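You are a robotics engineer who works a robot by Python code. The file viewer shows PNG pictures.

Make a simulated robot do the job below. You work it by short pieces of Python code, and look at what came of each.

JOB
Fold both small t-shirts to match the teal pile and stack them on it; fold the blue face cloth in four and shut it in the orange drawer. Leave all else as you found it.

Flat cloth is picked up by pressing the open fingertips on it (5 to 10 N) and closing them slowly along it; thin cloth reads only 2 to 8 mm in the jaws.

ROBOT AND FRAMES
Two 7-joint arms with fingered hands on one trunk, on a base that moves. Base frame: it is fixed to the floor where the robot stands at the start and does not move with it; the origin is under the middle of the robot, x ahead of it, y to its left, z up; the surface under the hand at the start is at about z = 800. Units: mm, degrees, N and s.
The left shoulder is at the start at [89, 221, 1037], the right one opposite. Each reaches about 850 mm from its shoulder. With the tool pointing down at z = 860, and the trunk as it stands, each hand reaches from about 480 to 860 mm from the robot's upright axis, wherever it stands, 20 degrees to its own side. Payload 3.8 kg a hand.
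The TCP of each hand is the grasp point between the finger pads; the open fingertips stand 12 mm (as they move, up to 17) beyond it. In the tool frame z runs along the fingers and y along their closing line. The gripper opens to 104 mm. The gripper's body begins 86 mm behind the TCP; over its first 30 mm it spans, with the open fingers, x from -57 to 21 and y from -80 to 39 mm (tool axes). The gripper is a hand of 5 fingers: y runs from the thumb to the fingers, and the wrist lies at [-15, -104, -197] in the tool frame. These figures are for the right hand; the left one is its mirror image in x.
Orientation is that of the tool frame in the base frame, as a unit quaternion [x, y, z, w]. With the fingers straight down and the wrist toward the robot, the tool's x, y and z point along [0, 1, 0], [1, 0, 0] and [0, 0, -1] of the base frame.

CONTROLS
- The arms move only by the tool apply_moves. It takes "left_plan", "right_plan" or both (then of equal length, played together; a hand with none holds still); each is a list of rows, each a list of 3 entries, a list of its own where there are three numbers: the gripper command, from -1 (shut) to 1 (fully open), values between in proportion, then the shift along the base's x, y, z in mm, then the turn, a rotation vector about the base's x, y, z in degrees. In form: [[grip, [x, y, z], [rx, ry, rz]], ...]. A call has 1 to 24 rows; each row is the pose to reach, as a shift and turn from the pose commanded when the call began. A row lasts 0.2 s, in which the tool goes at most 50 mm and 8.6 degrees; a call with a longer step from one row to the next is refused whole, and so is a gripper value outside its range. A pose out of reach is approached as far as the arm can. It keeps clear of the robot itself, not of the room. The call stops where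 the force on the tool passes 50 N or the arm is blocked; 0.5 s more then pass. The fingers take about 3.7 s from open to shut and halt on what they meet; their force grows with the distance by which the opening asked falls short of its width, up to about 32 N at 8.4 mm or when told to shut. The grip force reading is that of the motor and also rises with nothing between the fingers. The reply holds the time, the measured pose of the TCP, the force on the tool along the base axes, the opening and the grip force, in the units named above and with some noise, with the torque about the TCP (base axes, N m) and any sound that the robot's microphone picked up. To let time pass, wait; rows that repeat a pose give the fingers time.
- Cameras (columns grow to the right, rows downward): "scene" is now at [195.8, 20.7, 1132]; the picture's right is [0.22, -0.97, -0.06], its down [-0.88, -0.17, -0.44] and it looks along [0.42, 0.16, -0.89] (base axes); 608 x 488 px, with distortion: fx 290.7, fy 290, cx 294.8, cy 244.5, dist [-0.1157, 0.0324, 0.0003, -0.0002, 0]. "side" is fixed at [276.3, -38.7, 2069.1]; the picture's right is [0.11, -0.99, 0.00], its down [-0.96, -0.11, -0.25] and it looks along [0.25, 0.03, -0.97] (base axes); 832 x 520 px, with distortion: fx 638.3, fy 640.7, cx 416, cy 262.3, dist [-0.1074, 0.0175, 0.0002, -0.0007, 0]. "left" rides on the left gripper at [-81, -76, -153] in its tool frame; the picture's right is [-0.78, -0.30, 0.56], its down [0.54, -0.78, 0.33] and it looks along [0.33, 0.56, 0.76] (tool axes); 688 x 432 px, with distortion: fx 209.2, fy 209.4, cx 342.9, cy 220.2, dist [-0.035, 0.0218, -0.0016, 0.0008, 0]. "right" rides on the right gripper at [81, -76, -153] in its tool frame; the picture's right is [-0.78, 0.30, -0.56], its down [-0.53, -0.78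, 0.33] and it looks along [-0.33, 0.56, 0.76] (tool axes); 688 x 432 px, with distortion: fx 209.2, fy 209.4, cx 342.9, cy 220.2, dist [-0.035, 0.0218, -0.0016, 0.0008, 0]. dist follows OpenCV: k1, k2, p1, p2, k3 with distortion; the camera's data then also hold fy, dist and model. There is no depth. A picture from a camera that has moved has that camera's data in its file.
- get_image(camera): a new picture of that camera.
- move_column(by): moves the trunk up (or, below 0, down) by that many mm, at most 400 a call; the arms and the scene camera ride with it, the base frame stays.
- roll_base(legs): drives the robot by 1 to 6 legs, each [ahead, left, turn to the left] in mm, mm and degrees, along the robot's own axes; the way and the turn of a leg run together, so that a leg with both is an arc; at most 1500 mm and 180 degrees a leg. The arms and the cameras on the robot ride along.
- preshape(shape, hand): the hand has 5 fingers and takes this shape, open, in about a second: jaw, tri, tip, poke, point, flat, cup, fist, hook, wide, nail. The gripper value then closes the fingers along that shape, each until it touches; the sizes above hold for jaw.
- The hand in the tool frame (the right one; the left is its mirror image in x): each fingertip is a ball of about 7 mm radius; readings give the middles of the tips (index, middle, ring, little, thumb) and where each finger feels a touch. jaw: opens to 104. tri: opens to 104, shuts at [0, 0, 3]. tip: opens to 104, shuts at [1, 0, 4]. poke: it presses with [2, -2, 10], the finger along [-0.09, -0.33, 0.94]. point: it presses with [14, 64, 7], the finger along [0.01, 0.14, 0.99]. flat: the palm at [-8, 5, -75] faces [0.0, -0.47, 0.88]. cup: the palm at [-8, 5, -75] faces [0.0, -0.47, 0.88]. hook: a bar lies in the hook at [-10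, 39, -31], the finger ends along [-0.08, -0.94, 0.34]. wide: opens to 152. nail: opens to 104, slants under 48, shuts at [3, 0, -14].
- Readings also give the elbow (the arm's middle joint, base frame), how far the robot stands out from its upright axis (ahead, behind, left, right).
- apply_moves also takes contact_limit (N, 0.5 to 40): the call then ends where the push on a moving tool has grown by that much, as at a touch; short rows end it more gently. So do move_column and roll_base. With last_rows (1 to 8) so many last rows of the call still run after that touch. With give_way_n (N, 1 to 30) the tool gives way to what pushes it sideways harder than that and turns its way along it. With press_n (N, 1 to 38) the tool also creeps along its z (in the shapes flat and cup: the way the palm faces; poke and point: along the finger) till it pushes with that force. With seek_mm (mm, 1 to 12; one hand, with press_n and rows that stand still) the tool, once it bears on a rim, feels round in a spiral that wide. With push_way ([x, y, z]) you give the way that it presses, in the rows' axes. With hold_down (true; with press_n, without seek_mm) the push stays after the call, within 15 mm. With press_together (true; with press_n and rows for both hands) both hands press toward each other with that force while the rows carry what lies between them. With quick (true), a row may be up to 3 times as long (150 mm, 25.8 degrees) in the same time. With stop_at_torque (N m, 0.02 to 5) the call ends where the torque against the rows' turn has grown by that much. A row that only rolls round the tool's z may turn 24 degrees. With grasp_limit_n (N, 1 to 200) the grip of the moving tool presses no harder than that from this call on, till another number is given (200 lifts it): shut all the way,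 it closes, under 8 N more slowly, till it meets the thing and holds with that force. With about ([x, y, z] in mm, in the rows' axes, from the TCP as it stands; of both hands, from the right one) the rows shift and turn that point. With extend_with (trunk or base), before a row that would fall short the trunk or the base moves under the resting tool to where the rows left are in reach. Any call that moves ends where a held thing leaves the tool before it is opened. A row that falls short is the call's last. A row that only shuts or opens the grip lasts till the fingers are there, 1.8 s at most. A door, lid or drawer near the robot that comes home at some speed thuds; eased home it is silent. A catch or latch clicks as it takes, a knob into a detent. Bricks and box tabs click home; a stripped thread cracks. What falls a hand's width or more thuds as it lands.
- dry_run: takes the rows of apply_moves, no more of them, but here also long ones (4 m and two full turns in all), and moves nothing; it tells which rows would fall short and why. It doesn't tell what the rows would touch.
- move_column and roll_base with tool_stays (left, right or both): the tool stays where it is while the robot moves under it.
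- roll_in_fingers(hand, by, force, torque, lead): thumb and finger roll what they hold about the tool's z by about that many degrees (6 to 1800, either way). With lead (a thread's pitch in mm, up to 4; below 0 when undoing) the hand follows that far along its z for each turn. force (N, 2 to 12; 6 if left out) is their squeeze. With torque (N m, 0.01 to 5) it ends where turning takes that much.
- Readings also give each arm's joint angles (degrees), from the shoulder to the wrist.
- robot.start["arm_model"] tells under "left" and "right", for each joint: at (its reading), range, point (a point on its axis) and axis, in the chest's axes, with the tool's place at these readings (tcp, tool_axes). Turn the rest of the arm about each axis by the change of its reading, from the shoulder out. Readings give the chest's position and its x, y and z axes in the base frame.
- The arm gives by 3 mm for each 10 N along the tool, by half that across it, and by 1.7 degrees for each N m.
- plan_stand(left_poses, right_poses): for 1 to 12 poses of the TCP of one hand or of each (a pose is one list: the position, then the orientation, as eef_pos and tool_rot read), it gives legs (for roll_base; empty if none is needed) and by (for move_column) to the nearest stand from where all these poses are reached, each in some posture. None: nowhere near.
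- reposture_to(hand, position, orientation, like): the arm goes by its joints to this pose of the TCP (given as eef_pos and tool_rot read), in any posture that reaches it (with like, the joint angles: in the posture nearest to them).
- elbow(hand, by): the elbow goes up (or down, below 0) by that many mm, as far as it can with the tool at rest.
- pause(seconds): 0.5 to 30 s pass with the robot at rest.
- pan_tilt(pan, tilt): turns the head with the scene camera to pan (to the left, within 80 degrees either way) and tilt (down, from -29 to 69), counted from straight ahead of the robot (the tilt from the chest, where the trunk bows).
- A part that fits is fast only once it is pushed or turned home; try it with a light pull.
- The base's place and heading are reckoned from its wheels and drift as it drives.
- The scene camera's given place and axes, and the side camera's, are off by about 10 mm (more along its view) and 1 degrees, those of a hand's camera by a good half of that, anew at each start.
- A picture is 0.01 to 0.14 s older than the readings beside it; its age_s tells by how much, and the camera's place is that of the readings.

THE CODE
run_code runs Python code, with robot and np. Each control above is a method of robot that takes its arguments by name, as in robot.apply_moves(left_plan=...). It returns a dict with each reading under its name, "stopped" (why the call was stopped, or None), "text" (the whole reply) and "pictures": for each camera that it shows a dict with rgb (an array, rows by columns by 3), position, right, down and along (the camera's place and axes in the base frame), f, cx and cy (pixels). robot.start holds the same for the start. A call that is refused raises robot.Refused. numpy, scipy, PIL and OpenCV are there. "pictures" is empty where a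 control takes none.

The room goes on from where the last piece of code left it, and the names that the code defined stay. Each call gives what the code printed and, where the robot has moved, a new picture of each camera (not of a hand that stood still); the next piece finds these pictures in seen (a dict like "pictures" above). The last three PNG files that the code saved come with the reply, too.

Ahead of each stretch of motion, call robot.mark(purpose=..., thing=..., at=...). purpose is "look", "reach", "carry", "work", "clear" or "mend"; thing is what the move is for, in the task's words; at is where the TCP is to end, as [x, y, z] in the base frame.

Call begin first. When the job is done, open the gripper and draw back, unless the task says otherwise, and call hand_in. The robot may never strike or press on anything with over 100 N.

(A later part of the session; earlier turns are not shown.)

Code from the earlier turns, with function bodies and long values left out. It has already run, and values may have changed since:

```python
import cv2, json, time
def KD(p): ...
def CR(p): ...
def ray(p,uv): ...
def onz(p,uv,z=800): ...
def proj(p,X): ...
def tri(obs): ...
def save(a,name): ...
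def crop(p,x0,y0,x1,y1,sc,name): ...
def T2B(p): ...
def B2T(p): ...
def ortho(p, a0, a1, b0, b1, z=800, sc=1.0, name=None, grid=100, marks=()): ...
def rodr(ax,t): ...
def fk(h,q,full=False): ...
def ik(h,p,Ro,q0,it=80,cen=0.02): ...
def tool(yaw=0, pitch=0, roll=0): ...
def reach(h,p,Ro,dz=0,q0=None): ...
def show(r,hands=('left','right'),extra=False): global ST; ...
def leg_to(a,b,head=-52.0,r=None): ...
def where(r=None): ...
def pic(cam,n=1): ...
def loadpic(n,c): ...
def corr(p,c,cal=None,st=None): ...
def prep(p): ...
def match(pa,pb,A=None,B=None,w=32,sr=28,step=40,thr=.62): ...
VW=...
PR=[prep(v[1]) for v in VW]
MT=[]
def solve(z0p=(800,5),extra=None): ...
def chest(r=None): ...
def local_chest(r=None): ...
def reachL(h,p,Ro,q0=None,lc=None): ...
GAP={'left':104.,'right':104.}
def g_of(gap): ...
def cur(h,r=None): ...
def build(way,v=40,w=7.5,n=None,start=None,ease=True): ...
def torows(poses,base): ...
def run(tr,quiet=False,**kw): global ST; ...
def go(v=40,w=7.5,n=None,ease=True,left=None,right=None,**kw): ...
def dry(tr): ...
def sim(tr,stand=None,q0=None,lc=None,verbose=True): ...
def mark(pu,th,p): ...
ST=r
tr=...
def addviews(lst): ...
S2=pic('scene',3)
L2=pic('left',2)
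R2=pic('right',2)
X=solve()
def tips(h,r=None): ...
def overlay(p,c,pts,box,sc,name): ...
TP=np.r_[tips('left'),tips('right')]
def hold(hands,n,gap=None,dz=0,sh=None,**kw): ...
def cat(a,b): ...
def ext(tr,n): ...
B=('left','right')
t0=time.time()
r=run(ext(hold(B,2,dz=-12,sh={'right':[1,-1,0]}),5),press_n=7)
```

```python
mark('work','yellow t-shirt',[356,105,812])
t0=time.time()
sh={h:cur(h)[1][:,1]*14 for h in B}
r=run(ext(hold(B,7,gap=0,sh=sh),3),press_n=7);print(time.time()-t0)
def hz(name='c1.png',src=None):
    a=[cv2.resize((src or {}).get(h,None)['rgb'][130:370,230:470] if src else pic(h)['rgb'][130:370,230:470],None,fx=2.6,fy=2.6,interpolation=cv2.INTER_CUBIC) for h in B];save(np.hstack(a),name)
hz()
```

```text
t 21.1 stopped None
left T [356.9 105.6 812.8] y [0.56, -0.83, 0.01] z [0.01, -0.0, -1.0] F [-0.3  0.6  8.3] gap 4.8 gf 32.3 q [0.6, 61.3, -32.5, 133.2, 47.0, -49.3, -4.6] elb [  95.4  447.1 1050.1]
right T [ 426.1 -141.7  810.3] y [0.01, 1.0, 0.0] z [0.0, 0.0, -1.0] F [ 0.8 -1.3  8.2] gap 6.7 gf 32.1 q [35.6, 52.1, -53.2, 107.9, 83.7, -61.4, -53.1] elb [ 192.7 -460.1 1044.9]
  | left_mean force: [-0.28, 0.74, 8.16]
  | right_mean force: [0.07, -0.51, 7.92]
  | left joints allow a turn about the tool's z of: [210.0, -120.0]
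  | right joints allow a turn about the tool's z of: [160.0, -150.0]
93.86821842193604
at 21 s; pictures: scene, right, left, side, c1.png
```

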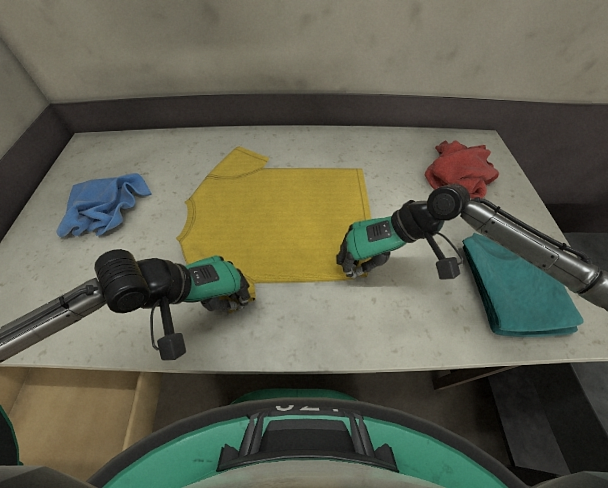

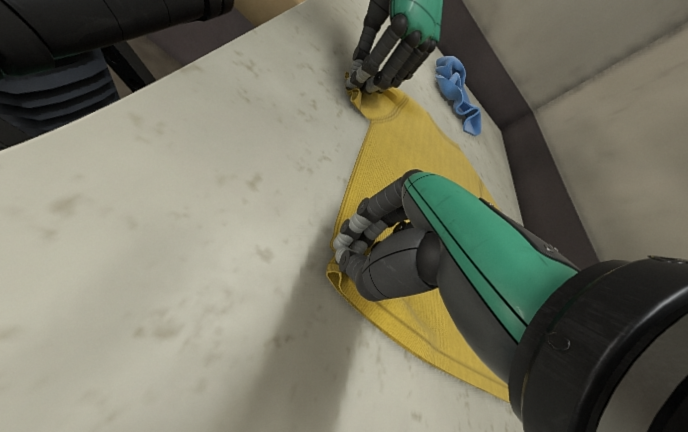

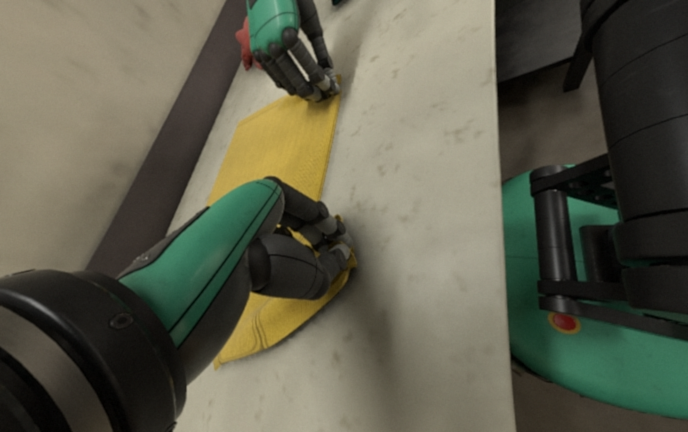

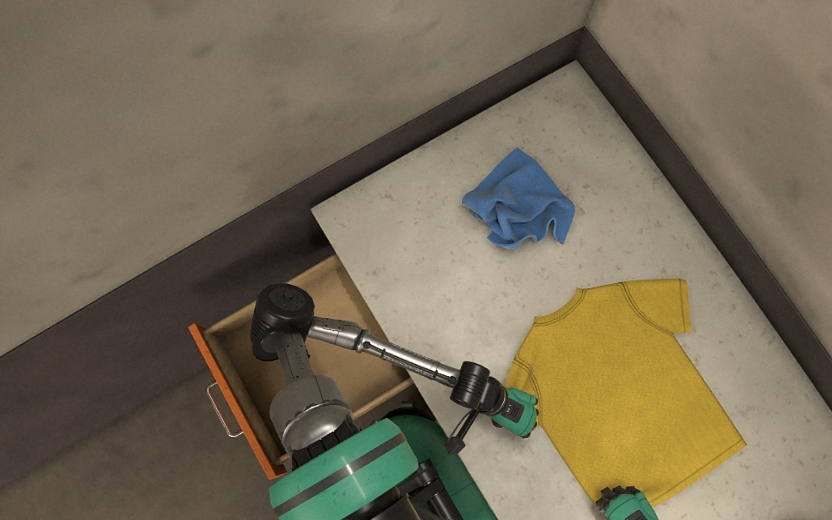

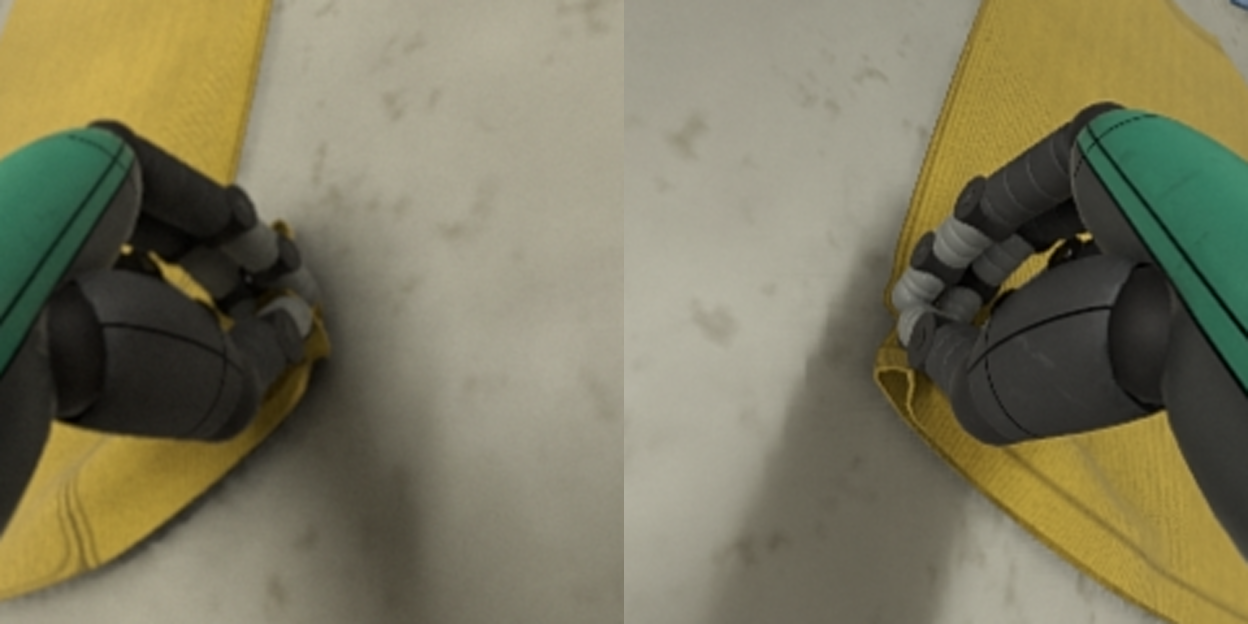

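```python
mark('work','yellow t-shirt',[484,106,918])
t0=time.time()
r=go(v=28,left=[([368,106,845],),([420,106,898],tool(-62)),([484,106,918],tool(-70))],right=[([430,-142,828],),([454,-142,852],),([484,-142,862],tool(90,0,6))]);print(time.time()-t0)
hz()
```

```text
t 23.1 stopped None
left T [482.6 105.3 915.7] y [0.34, -0.94, -0.01] z [-0.0, 0.01, -1.0] F [-1.6 -0.5  0.5] gap 3.4 gf 31.8 q [34.7, 47.5, -33.9, 113.1, 74.4, -74.0, -27.8] elb [ 207.   401.7 1035.9]
right T [ 482.8 -142.4  858.5] y [-0.0, 1.0, 0.0] z [-0.11, -0.0, -0.99] F [-0.   1.3 -1. ] gap 2.5 gf 32.0 q [47.2, 43.1, -51.5, 93.7, 90.8, -75.7, -53.8] elb [ 243.5 -427.5 1049. ]
  | left joints allow a turn about the tool's z of: [160.0, -100.0]
  | right joints allow a turn about the tool's z of: [130.0, -130.0]
31.807957887649536
at 23 s; pictures: scene, right, left, side, c1.png
```

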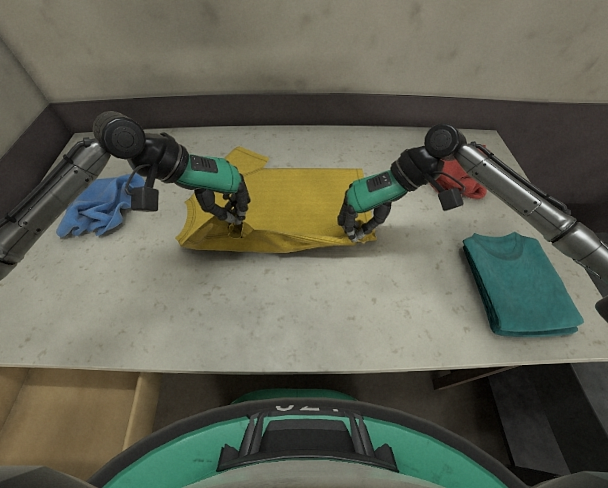

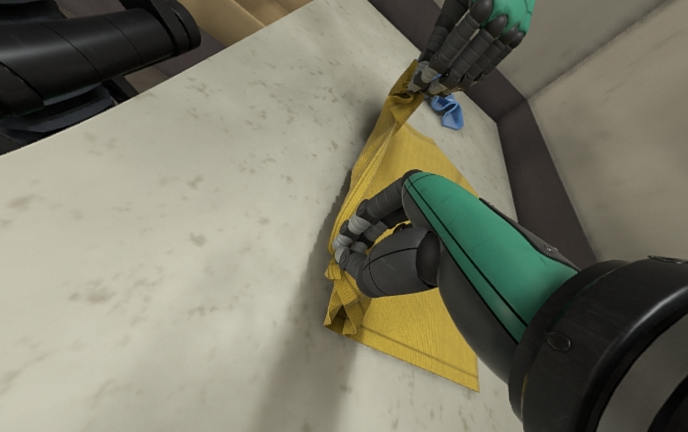

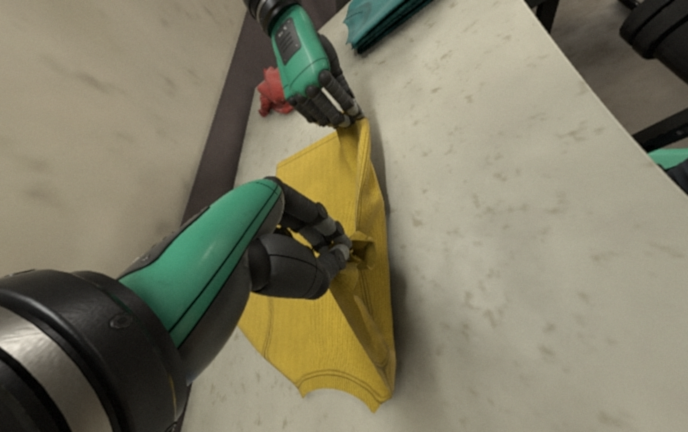

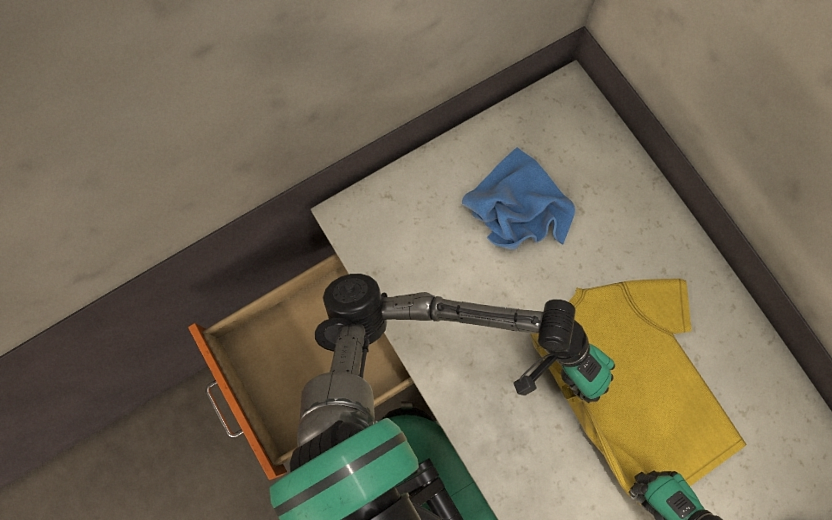

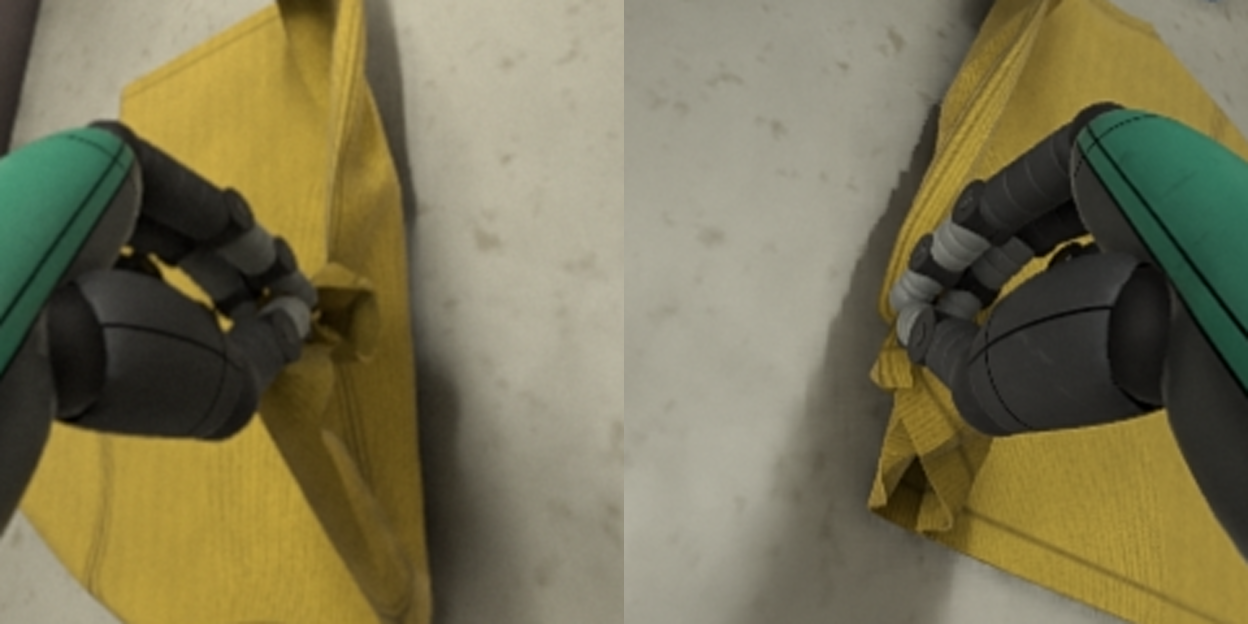

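```python
mark('work','yellow t-shirt',[618,104,828])
t0=time.time()
tr=build(dict(left=[([552,105,898],tool(-78,0,-4)),([604,104,852],tool(-84,0,-8)),([618,104,828],tool(-85,0,-10))],right=[([516,-142,854],tool(90,0,12)),([540,-142,840],tool(90,0,17)),([548,-142,829],tool(90,0,20))]),v=28)
sim(tr);r=run(tr);print(time.time()-t0)
X=solve(z0p=(802,1))
ZT=802
def top(name='o1.png',box=(250,930,-350,380),sc=1.5,z=None,n=2,marks=(),grid=50,cam='scene'):
    global SP
    SP=corr(pic(cam,n),cam);ortho(SP,*box,z=z or ZT+3,sc=sc,name=name,grid=grid,marks=marks);return SP
top(marks=[cur(h)[0] for h in B]);hz()
```

```text
left bad [] of 7 elbow min 1058 margin 35 q [ 66.  18. -55.  37.  93. -80. -74.]
right bad [] of 7 elbow min 1058 margin 29 q [ 62.  24. -61.  50.  99. -86. -67.]
t 25.4 stopped None
left T [618.  104.2 827.8] y [0.09, -1.0, 0.0] z [-0.17, -0.02, -0.98] F [-1.8 -1.   1.2] gap 3.4 gf 31.4 q [62.6, 15.2, -42.5, 36.8, 81.1, -84.0, -74.6] elb [ 335.5  254.2 1072.1]
right T [ 548.3 -142.   828.9] y [-0.0, 1.0, -0.0] z [-0.34, -0.01, -0.94] F [ 0.3  0.8 -1. ] gap 2.5 gf 32.1 q [60.2, 21.9, -54.5, 50.2, 93.8, -89.0, -66.3] elb [ 316.6 -332.1 1060.8]
  | left joints allow a turn about the tool's z of: [0.0, -170.0]
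  | right joints allow a turn about the tool's z of: [190.0, -20.0]
32.073177099227905
scene [-5.86, 2.09, -10.39, 0.22, -0.28, -0.38]
left [1.11, 1.31, 1.11, -0.04, 0.31, 0.45]
right [1.2, 3.78, 6.06, 0.19, -0.07, 0.3]
side [5.17, 4.27, -10.84, 0.11, -0.22, -0.29]
z 802.6258488323155 stands [0.53, -0.04, -0.07, -0.21, 0.19, -0.07] med err 0.38461999073680886
at 25 s; pictures: scene, right, left, side, o1.png, c1.png
```

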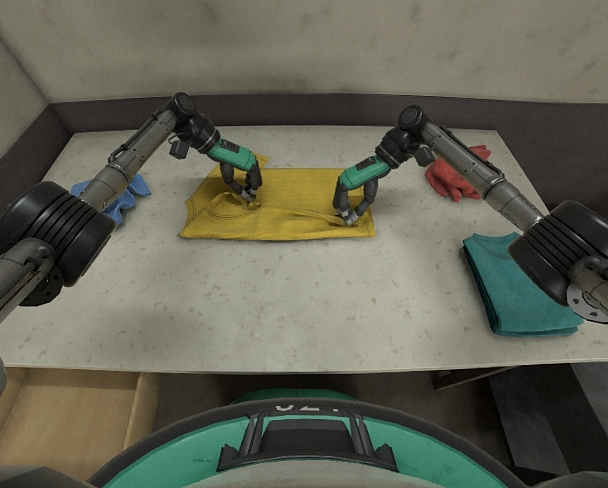

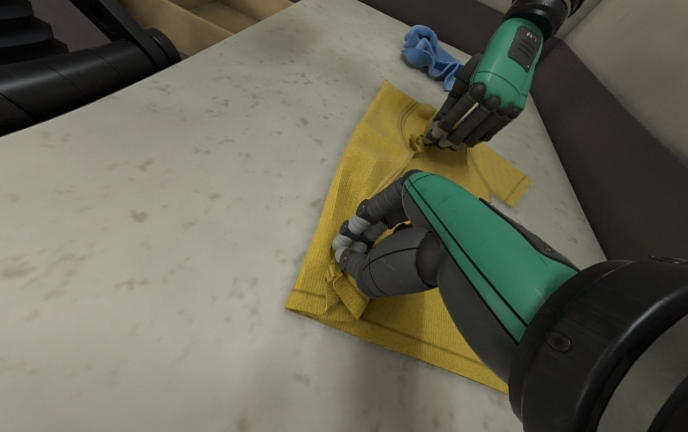

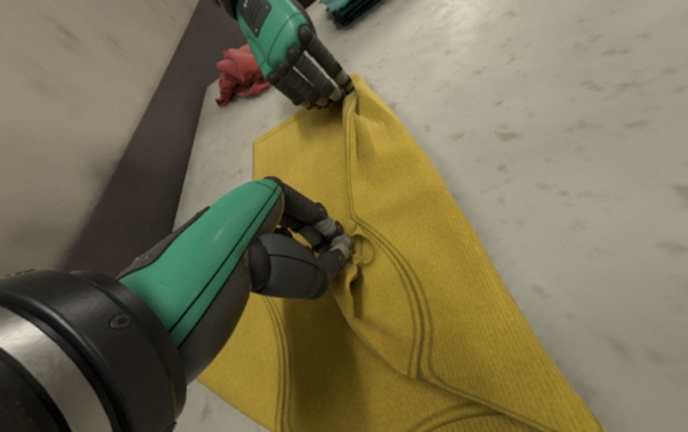

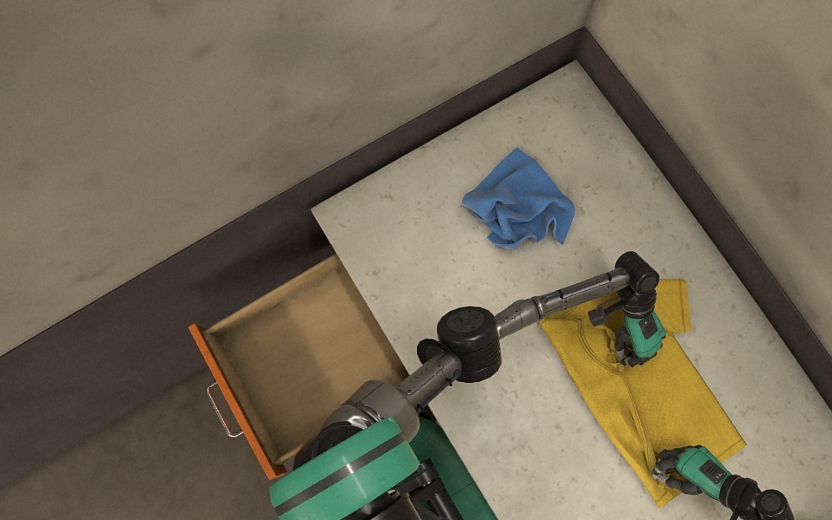

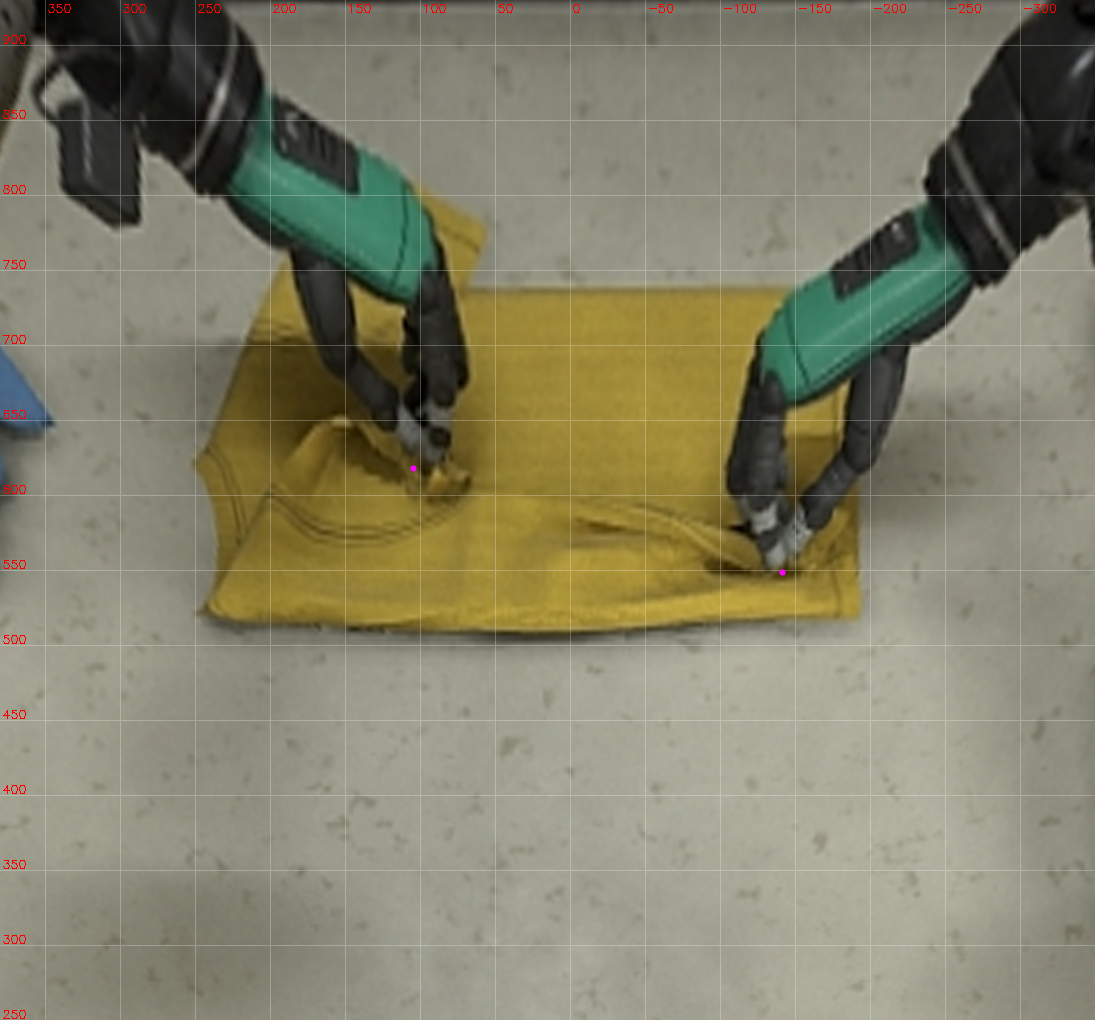

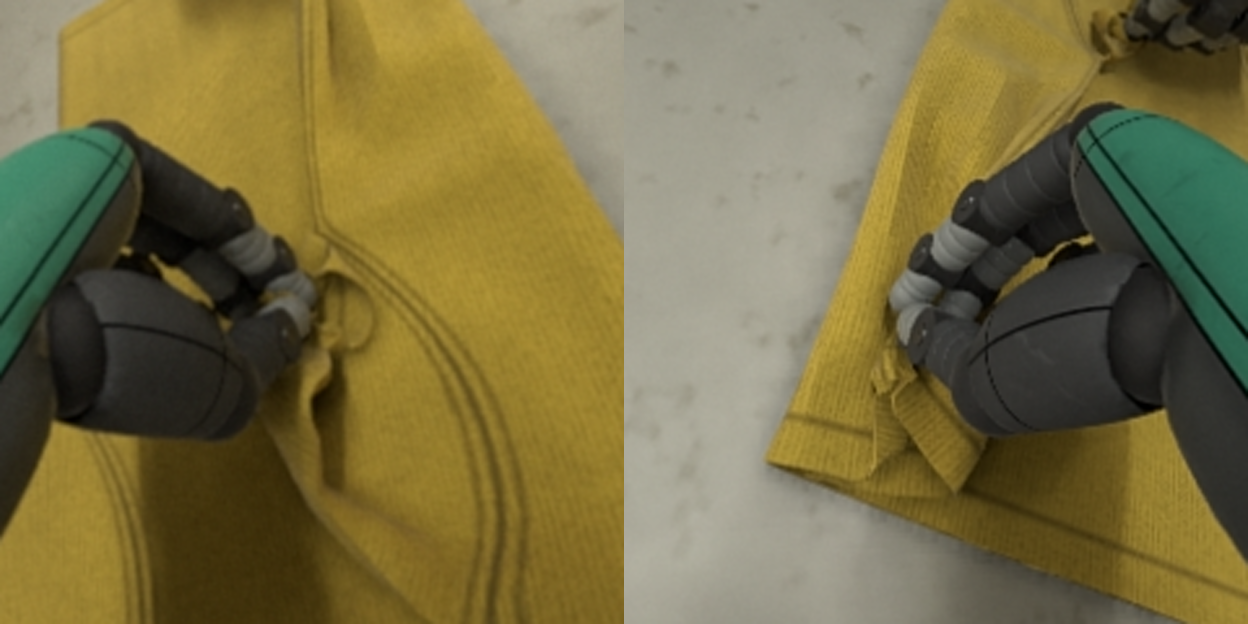

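```python
mark('mend','yellow t-shirt',[572,104,834])
tr=build(dict(left=[([572,104,888],tool(-80,0,-5)),([505,104,916],tool(-72)),([462,104,893],tool(-70)),([505,104,888],tool(-78,0,-12)),([552,104,858],tool(-84,0,-22)),([572,104,835],tool(-85,0,-28))],
              right=[([524,-142,850],tool(90,0,15)),([492,-142,860],tool(90,0,10)),([460,-142,838],tool(90,0,10)),([478,-142,840],tool(90,0,22)),([496,-142,840],tool(90,0,34)),([503,-142,838],tool(90,0,40))]),v=28)
sim(tr);dry(tr)
```

```text
left bad [] of 14 elbow min 1068 margin 12 q [ 71.   8. -55.  14.  96. -95. -75.]
right bad [] of 14 elbow min 1057 margin 15 q [  65.   17.  -66.   36.  109. -100.  -62.]
every row is in reach
left fingertips at the last pose, as now bent (base frame): [[419.0, -391.0, 833.0], [435.0, -396.0, 827.0], [448.0, -407.0, 822.0], [460.0, -423.0, 825.0], [431.0, -388.0, 838.0]]
right fingertips at the last pose, as now bent (base frame): [[201.0, -472.0, 839.0], [208.0, -484.0, 829.0], [213.0, -498.0, 821.0], [227.0, -513.0, 820.0], [198.0, -483.0, 839.0]]
at 25 s; pictures: scene, side
```

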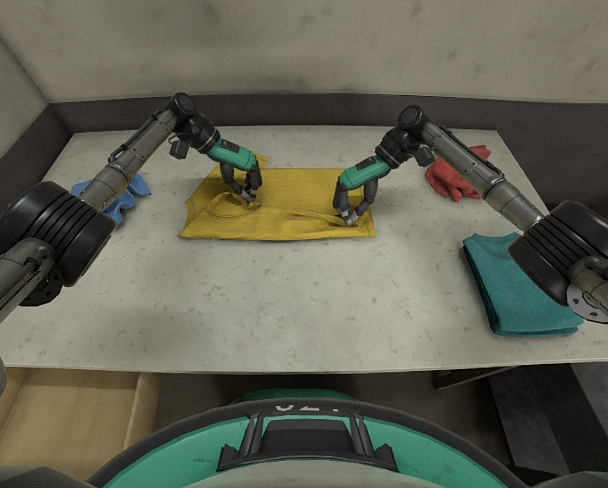

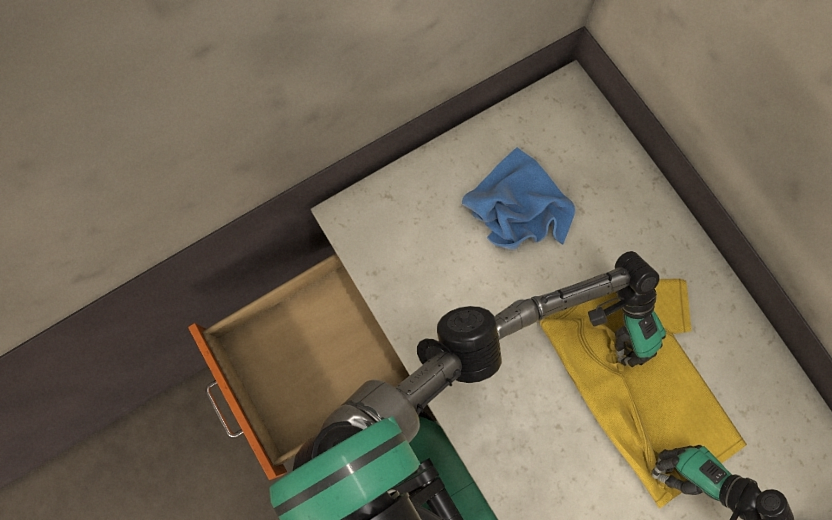

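```python
mark('mend','yellow t-shirt',[572,104,834])
t0=time.time();r=run(tr);print(time.time()-t0)
top(marks=[cur(h)[0] for h in B],box=(380,860,-260,320),sc=2);hz()
```

```text
t 29.1 stopped None
left T [571.6 104.  834.2] y [0.08, -1.0, -0.0] z [-0.47, -0.04, -0.88] F [-1.3 -0.9  1. ] gap 3.1 gf 31.9 q [71.0, 6.9, -45.5, 12.8, 85.7, -96.0, -76.1] elb [ 355.9  210.5 1105.9]
right T [ 503.  -141.7  837.2] y [0.01, 1.0, 0.01] z [-0.64, 0.01, -0.77] F [ 0.8  0.4 -1. ] gap 2.2 gf 32.6 q [62.1, 16.8, -56.2, 37.6, 100.5, -101.7, -61.2] elb [ 326.8 -306.1 1064. ]
  | left joints allow a turn about the tool's z of: [0.0, 0.0]
  | right joints allow a turn about the tool's z of: [180.0, -10.0]
29.103452682495117
at 29 s; pictures: scene, right, left, side, o1.png, c1.png
```

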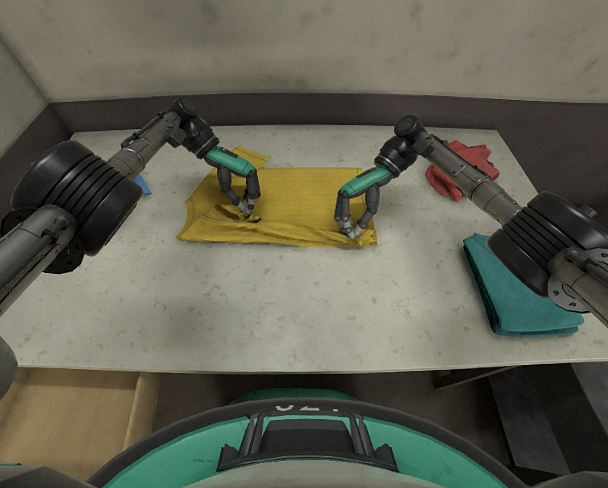

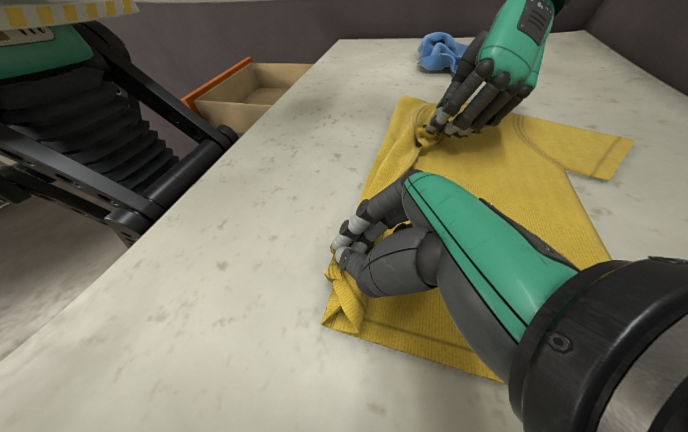

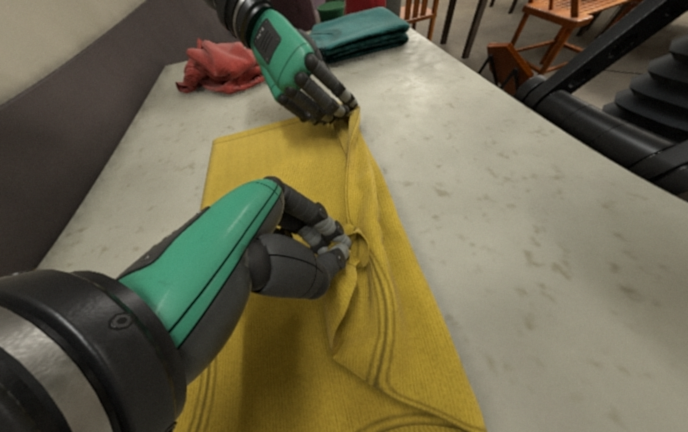

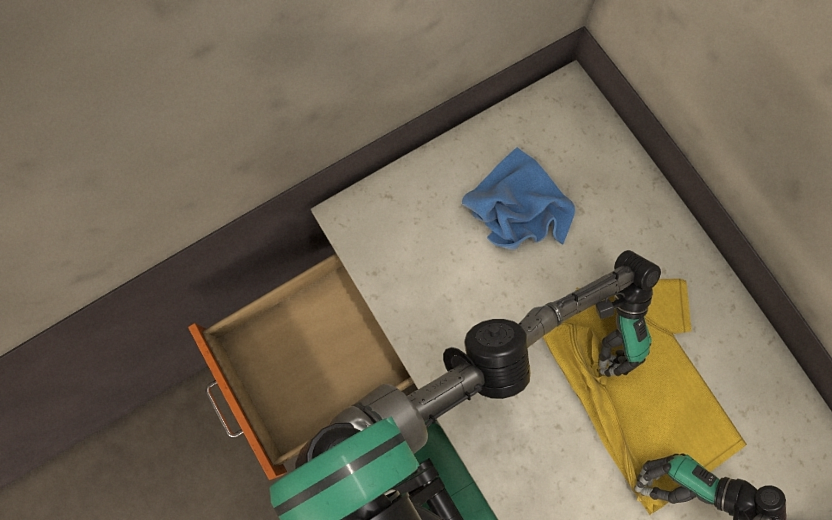

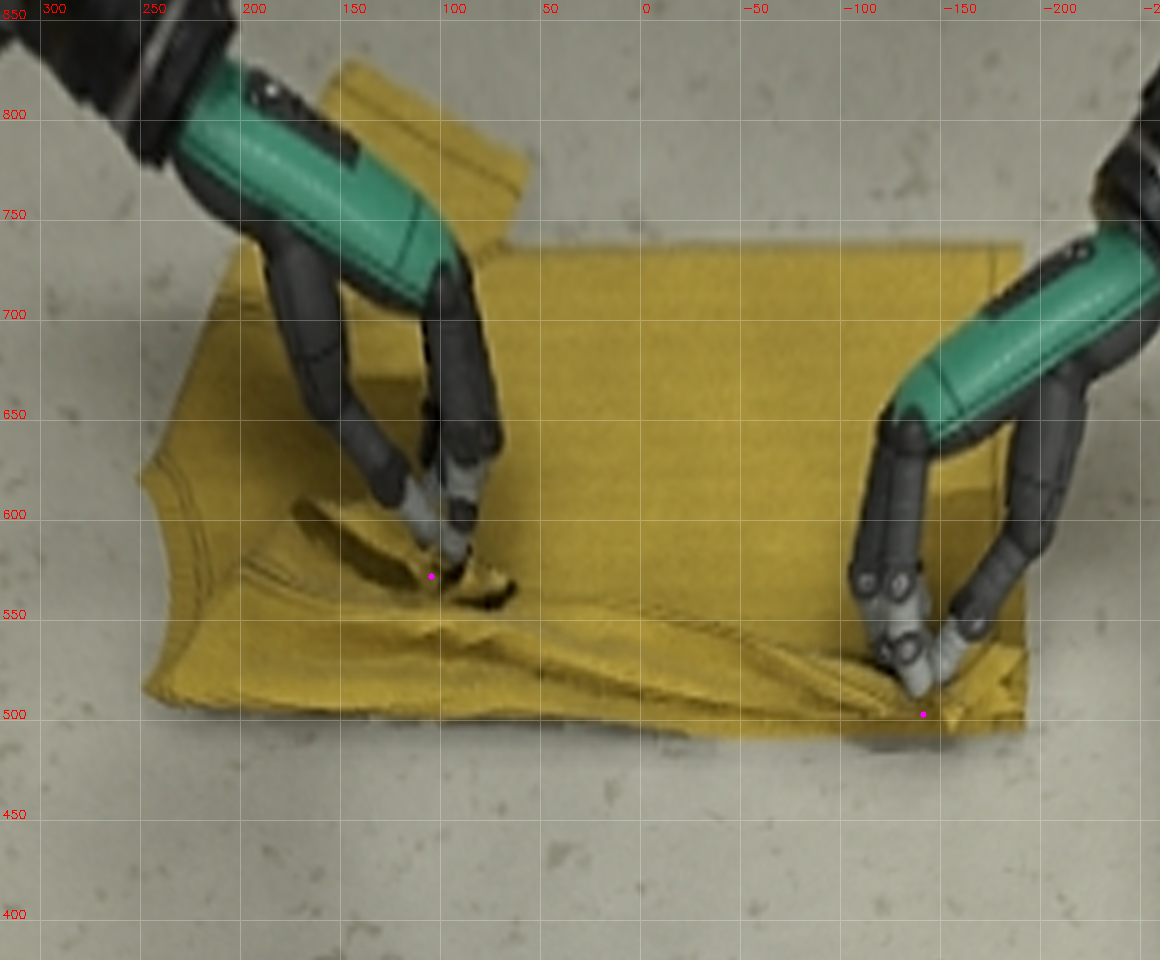

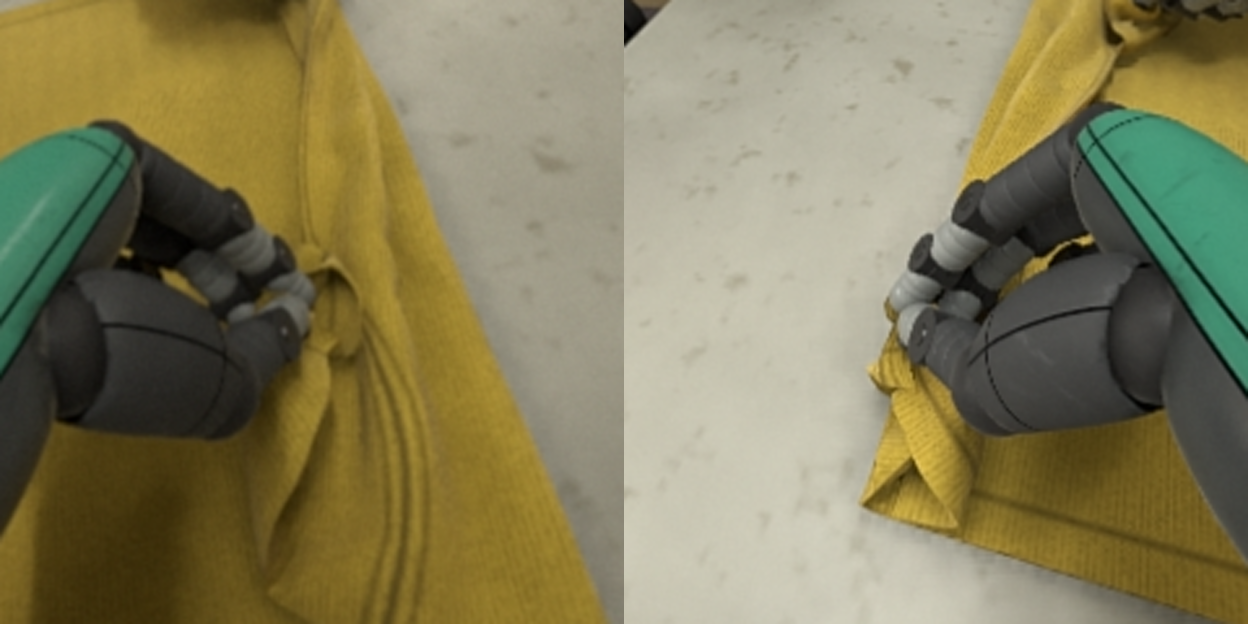

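```python
mark('clear','yellow t-shirt',[590,115,900])
t0=time.time()
a=hold(B,5,gap=28,sh={'left':[0,8,0],'right':[0,-8,0]})
GAP.update(left=28,right=28)
b=build(dict(left=[([585,114,850],tool(-85,0,-20),34),([590,120,900],tool(-85),34)],right=[([525,-152,850],tool(90,0,32),34),([560,-160,900],tool(90,0,5),34)]),start={h:a[h][-1][:2] for h in B})
GAP.update(left=0,right=0)
r=run(cat(a,b));print(time.time()-t0)
top(box=(380,860,-260,320),sc=2);
```

```text
t 31.7 stopped None
left T [590.1 120.4 900.8] y [0.08, -1.0, -0.0] z [0.0, 0.0, -1.0] F [-1.8 -0.7  0.4] gap 32.2 gf 0.1 q [53.9, 32.7, -40.9, 75.6, 82.8, -82.1, -59.8] elb [ 288.9  339.1 1054. ]
right T [ 560.5 -160.5  900.7] y [0.0, 1.0, -0.01] z [-0.09, -0.01, -1.0] F [ 0.2  1.2 -0.8] gap 33.9 gf 0.0 q [60.2, 35.8, -53.1, 75.4, 93.7, -82.3, -60.3] elb [ 292.5 -397.3 1076.9]
  | left joints allow a turn about the tool's z of: [70.0, -140.0]
  | right joints allow a turn about the tool's z of: [230.0, -70.0]
18.25110697746277
at 32 s; pictures: scene, right, left, side, o1.png
```

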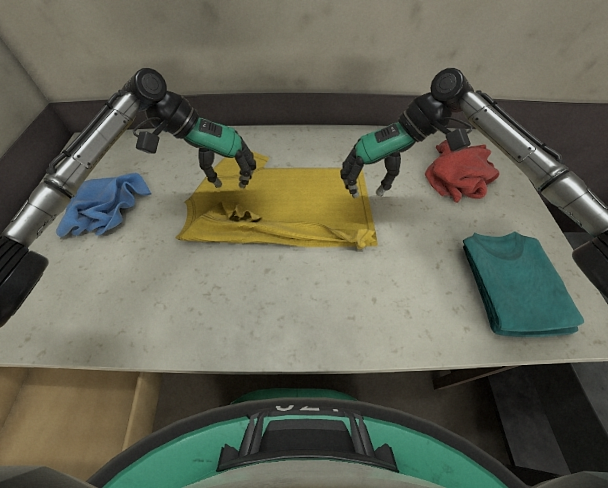

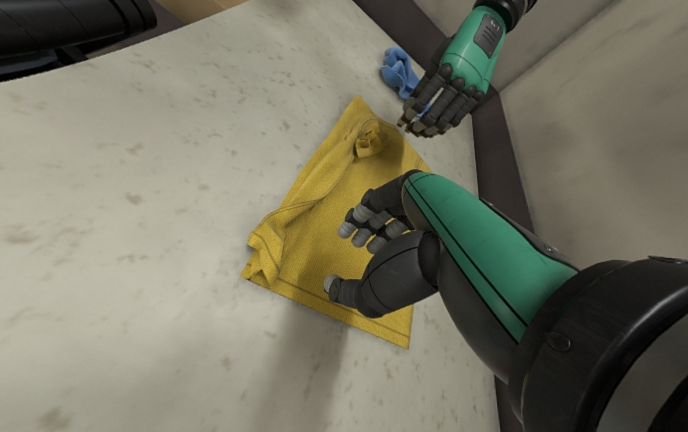

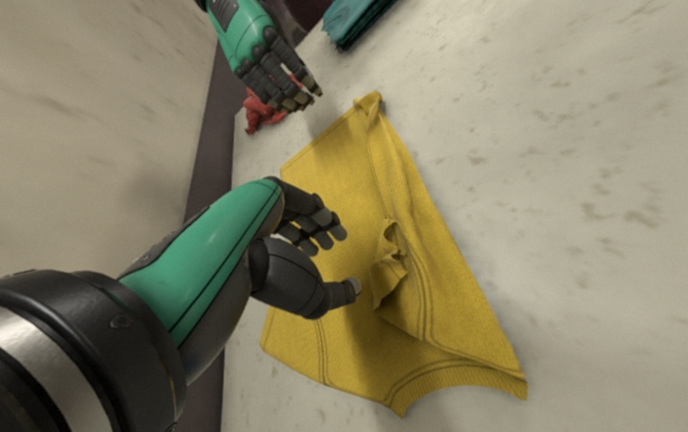

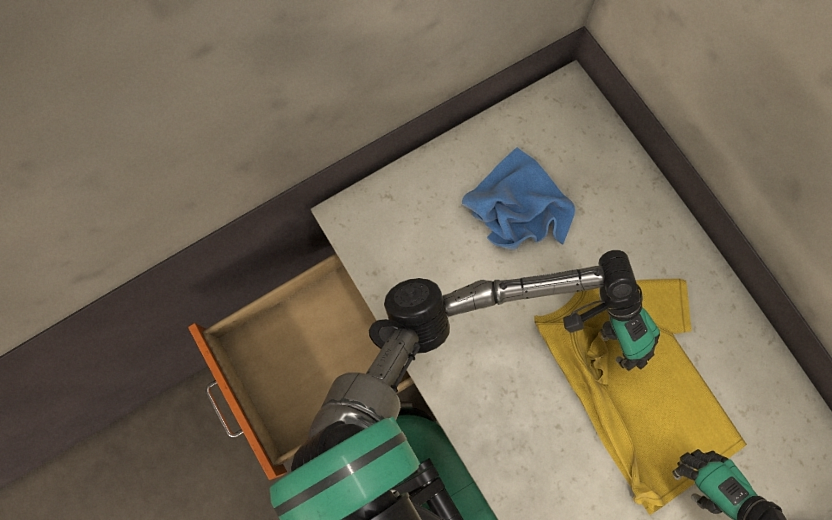

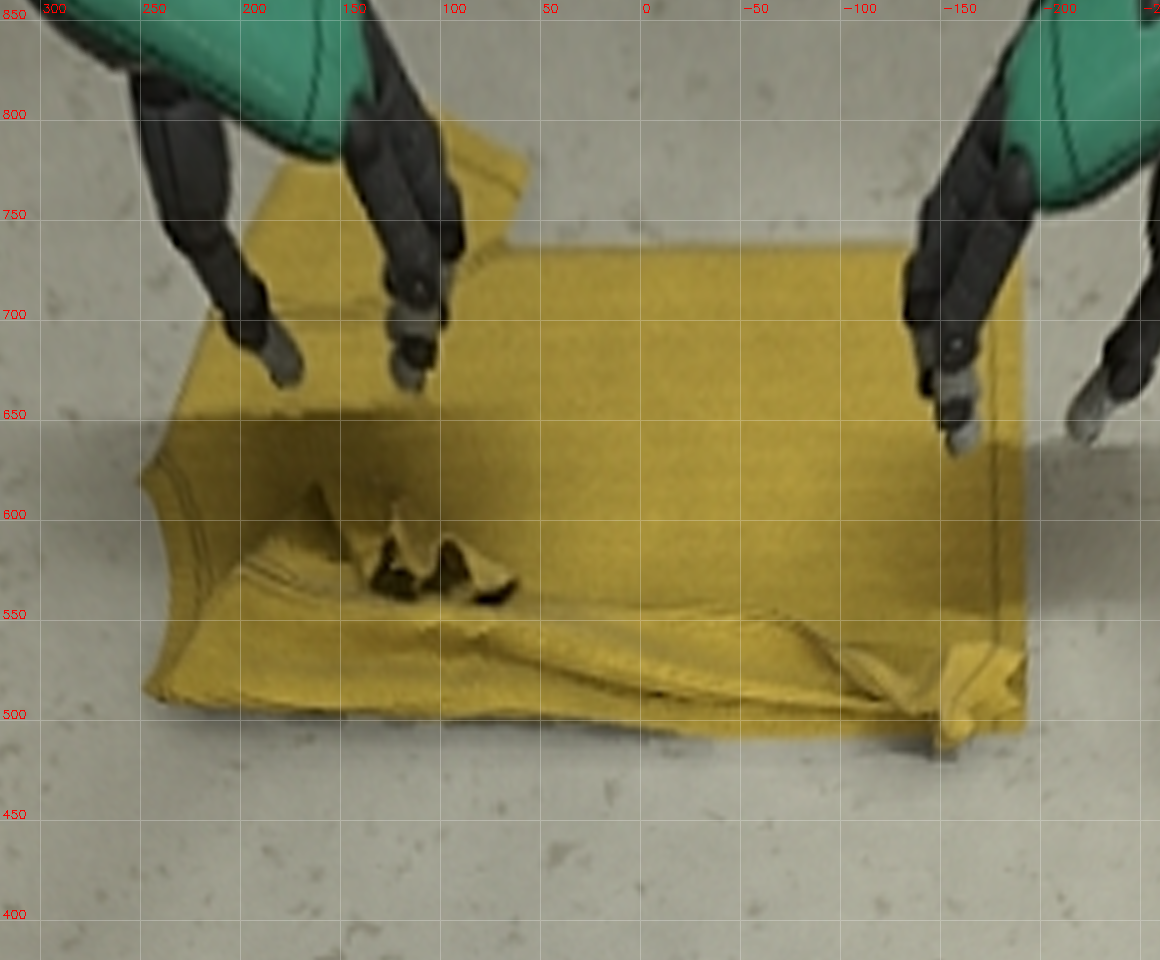

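```python
La=corr(pic('left',3),'left');Ra=corr(pic('right',3),'right');Sd=corr(pic('side',3),'side')
def multi(ps,box,z,sc,name,marks=(),grid=20):
    save(np.hstack([ortho(p,*box,z=z,sc=sc,grid=grid,marks=marks) for p in ps]),name)
multi([SP,Ra,Sd],(460,590,-210,-90),815,4,'c1.png')
multi([SP,La,Sd],(520,650,50,190),818,3.5,'c2.png')
a=cv2.resize(Ra['rgb'][190:310,220:340],None,fx=6,fy=6,interpolation=cv2.INTER_CUBIC);b=cv2.resize(La['rgb'][205:325,335:455],None,fx=6,fy=6,interpolation=cv2.INTER_CUBIC)
save(np.hstack([b,a]),'c3.png')
```

```text
at 32 s; pictures: c1.png, c2.png, c3.png
```

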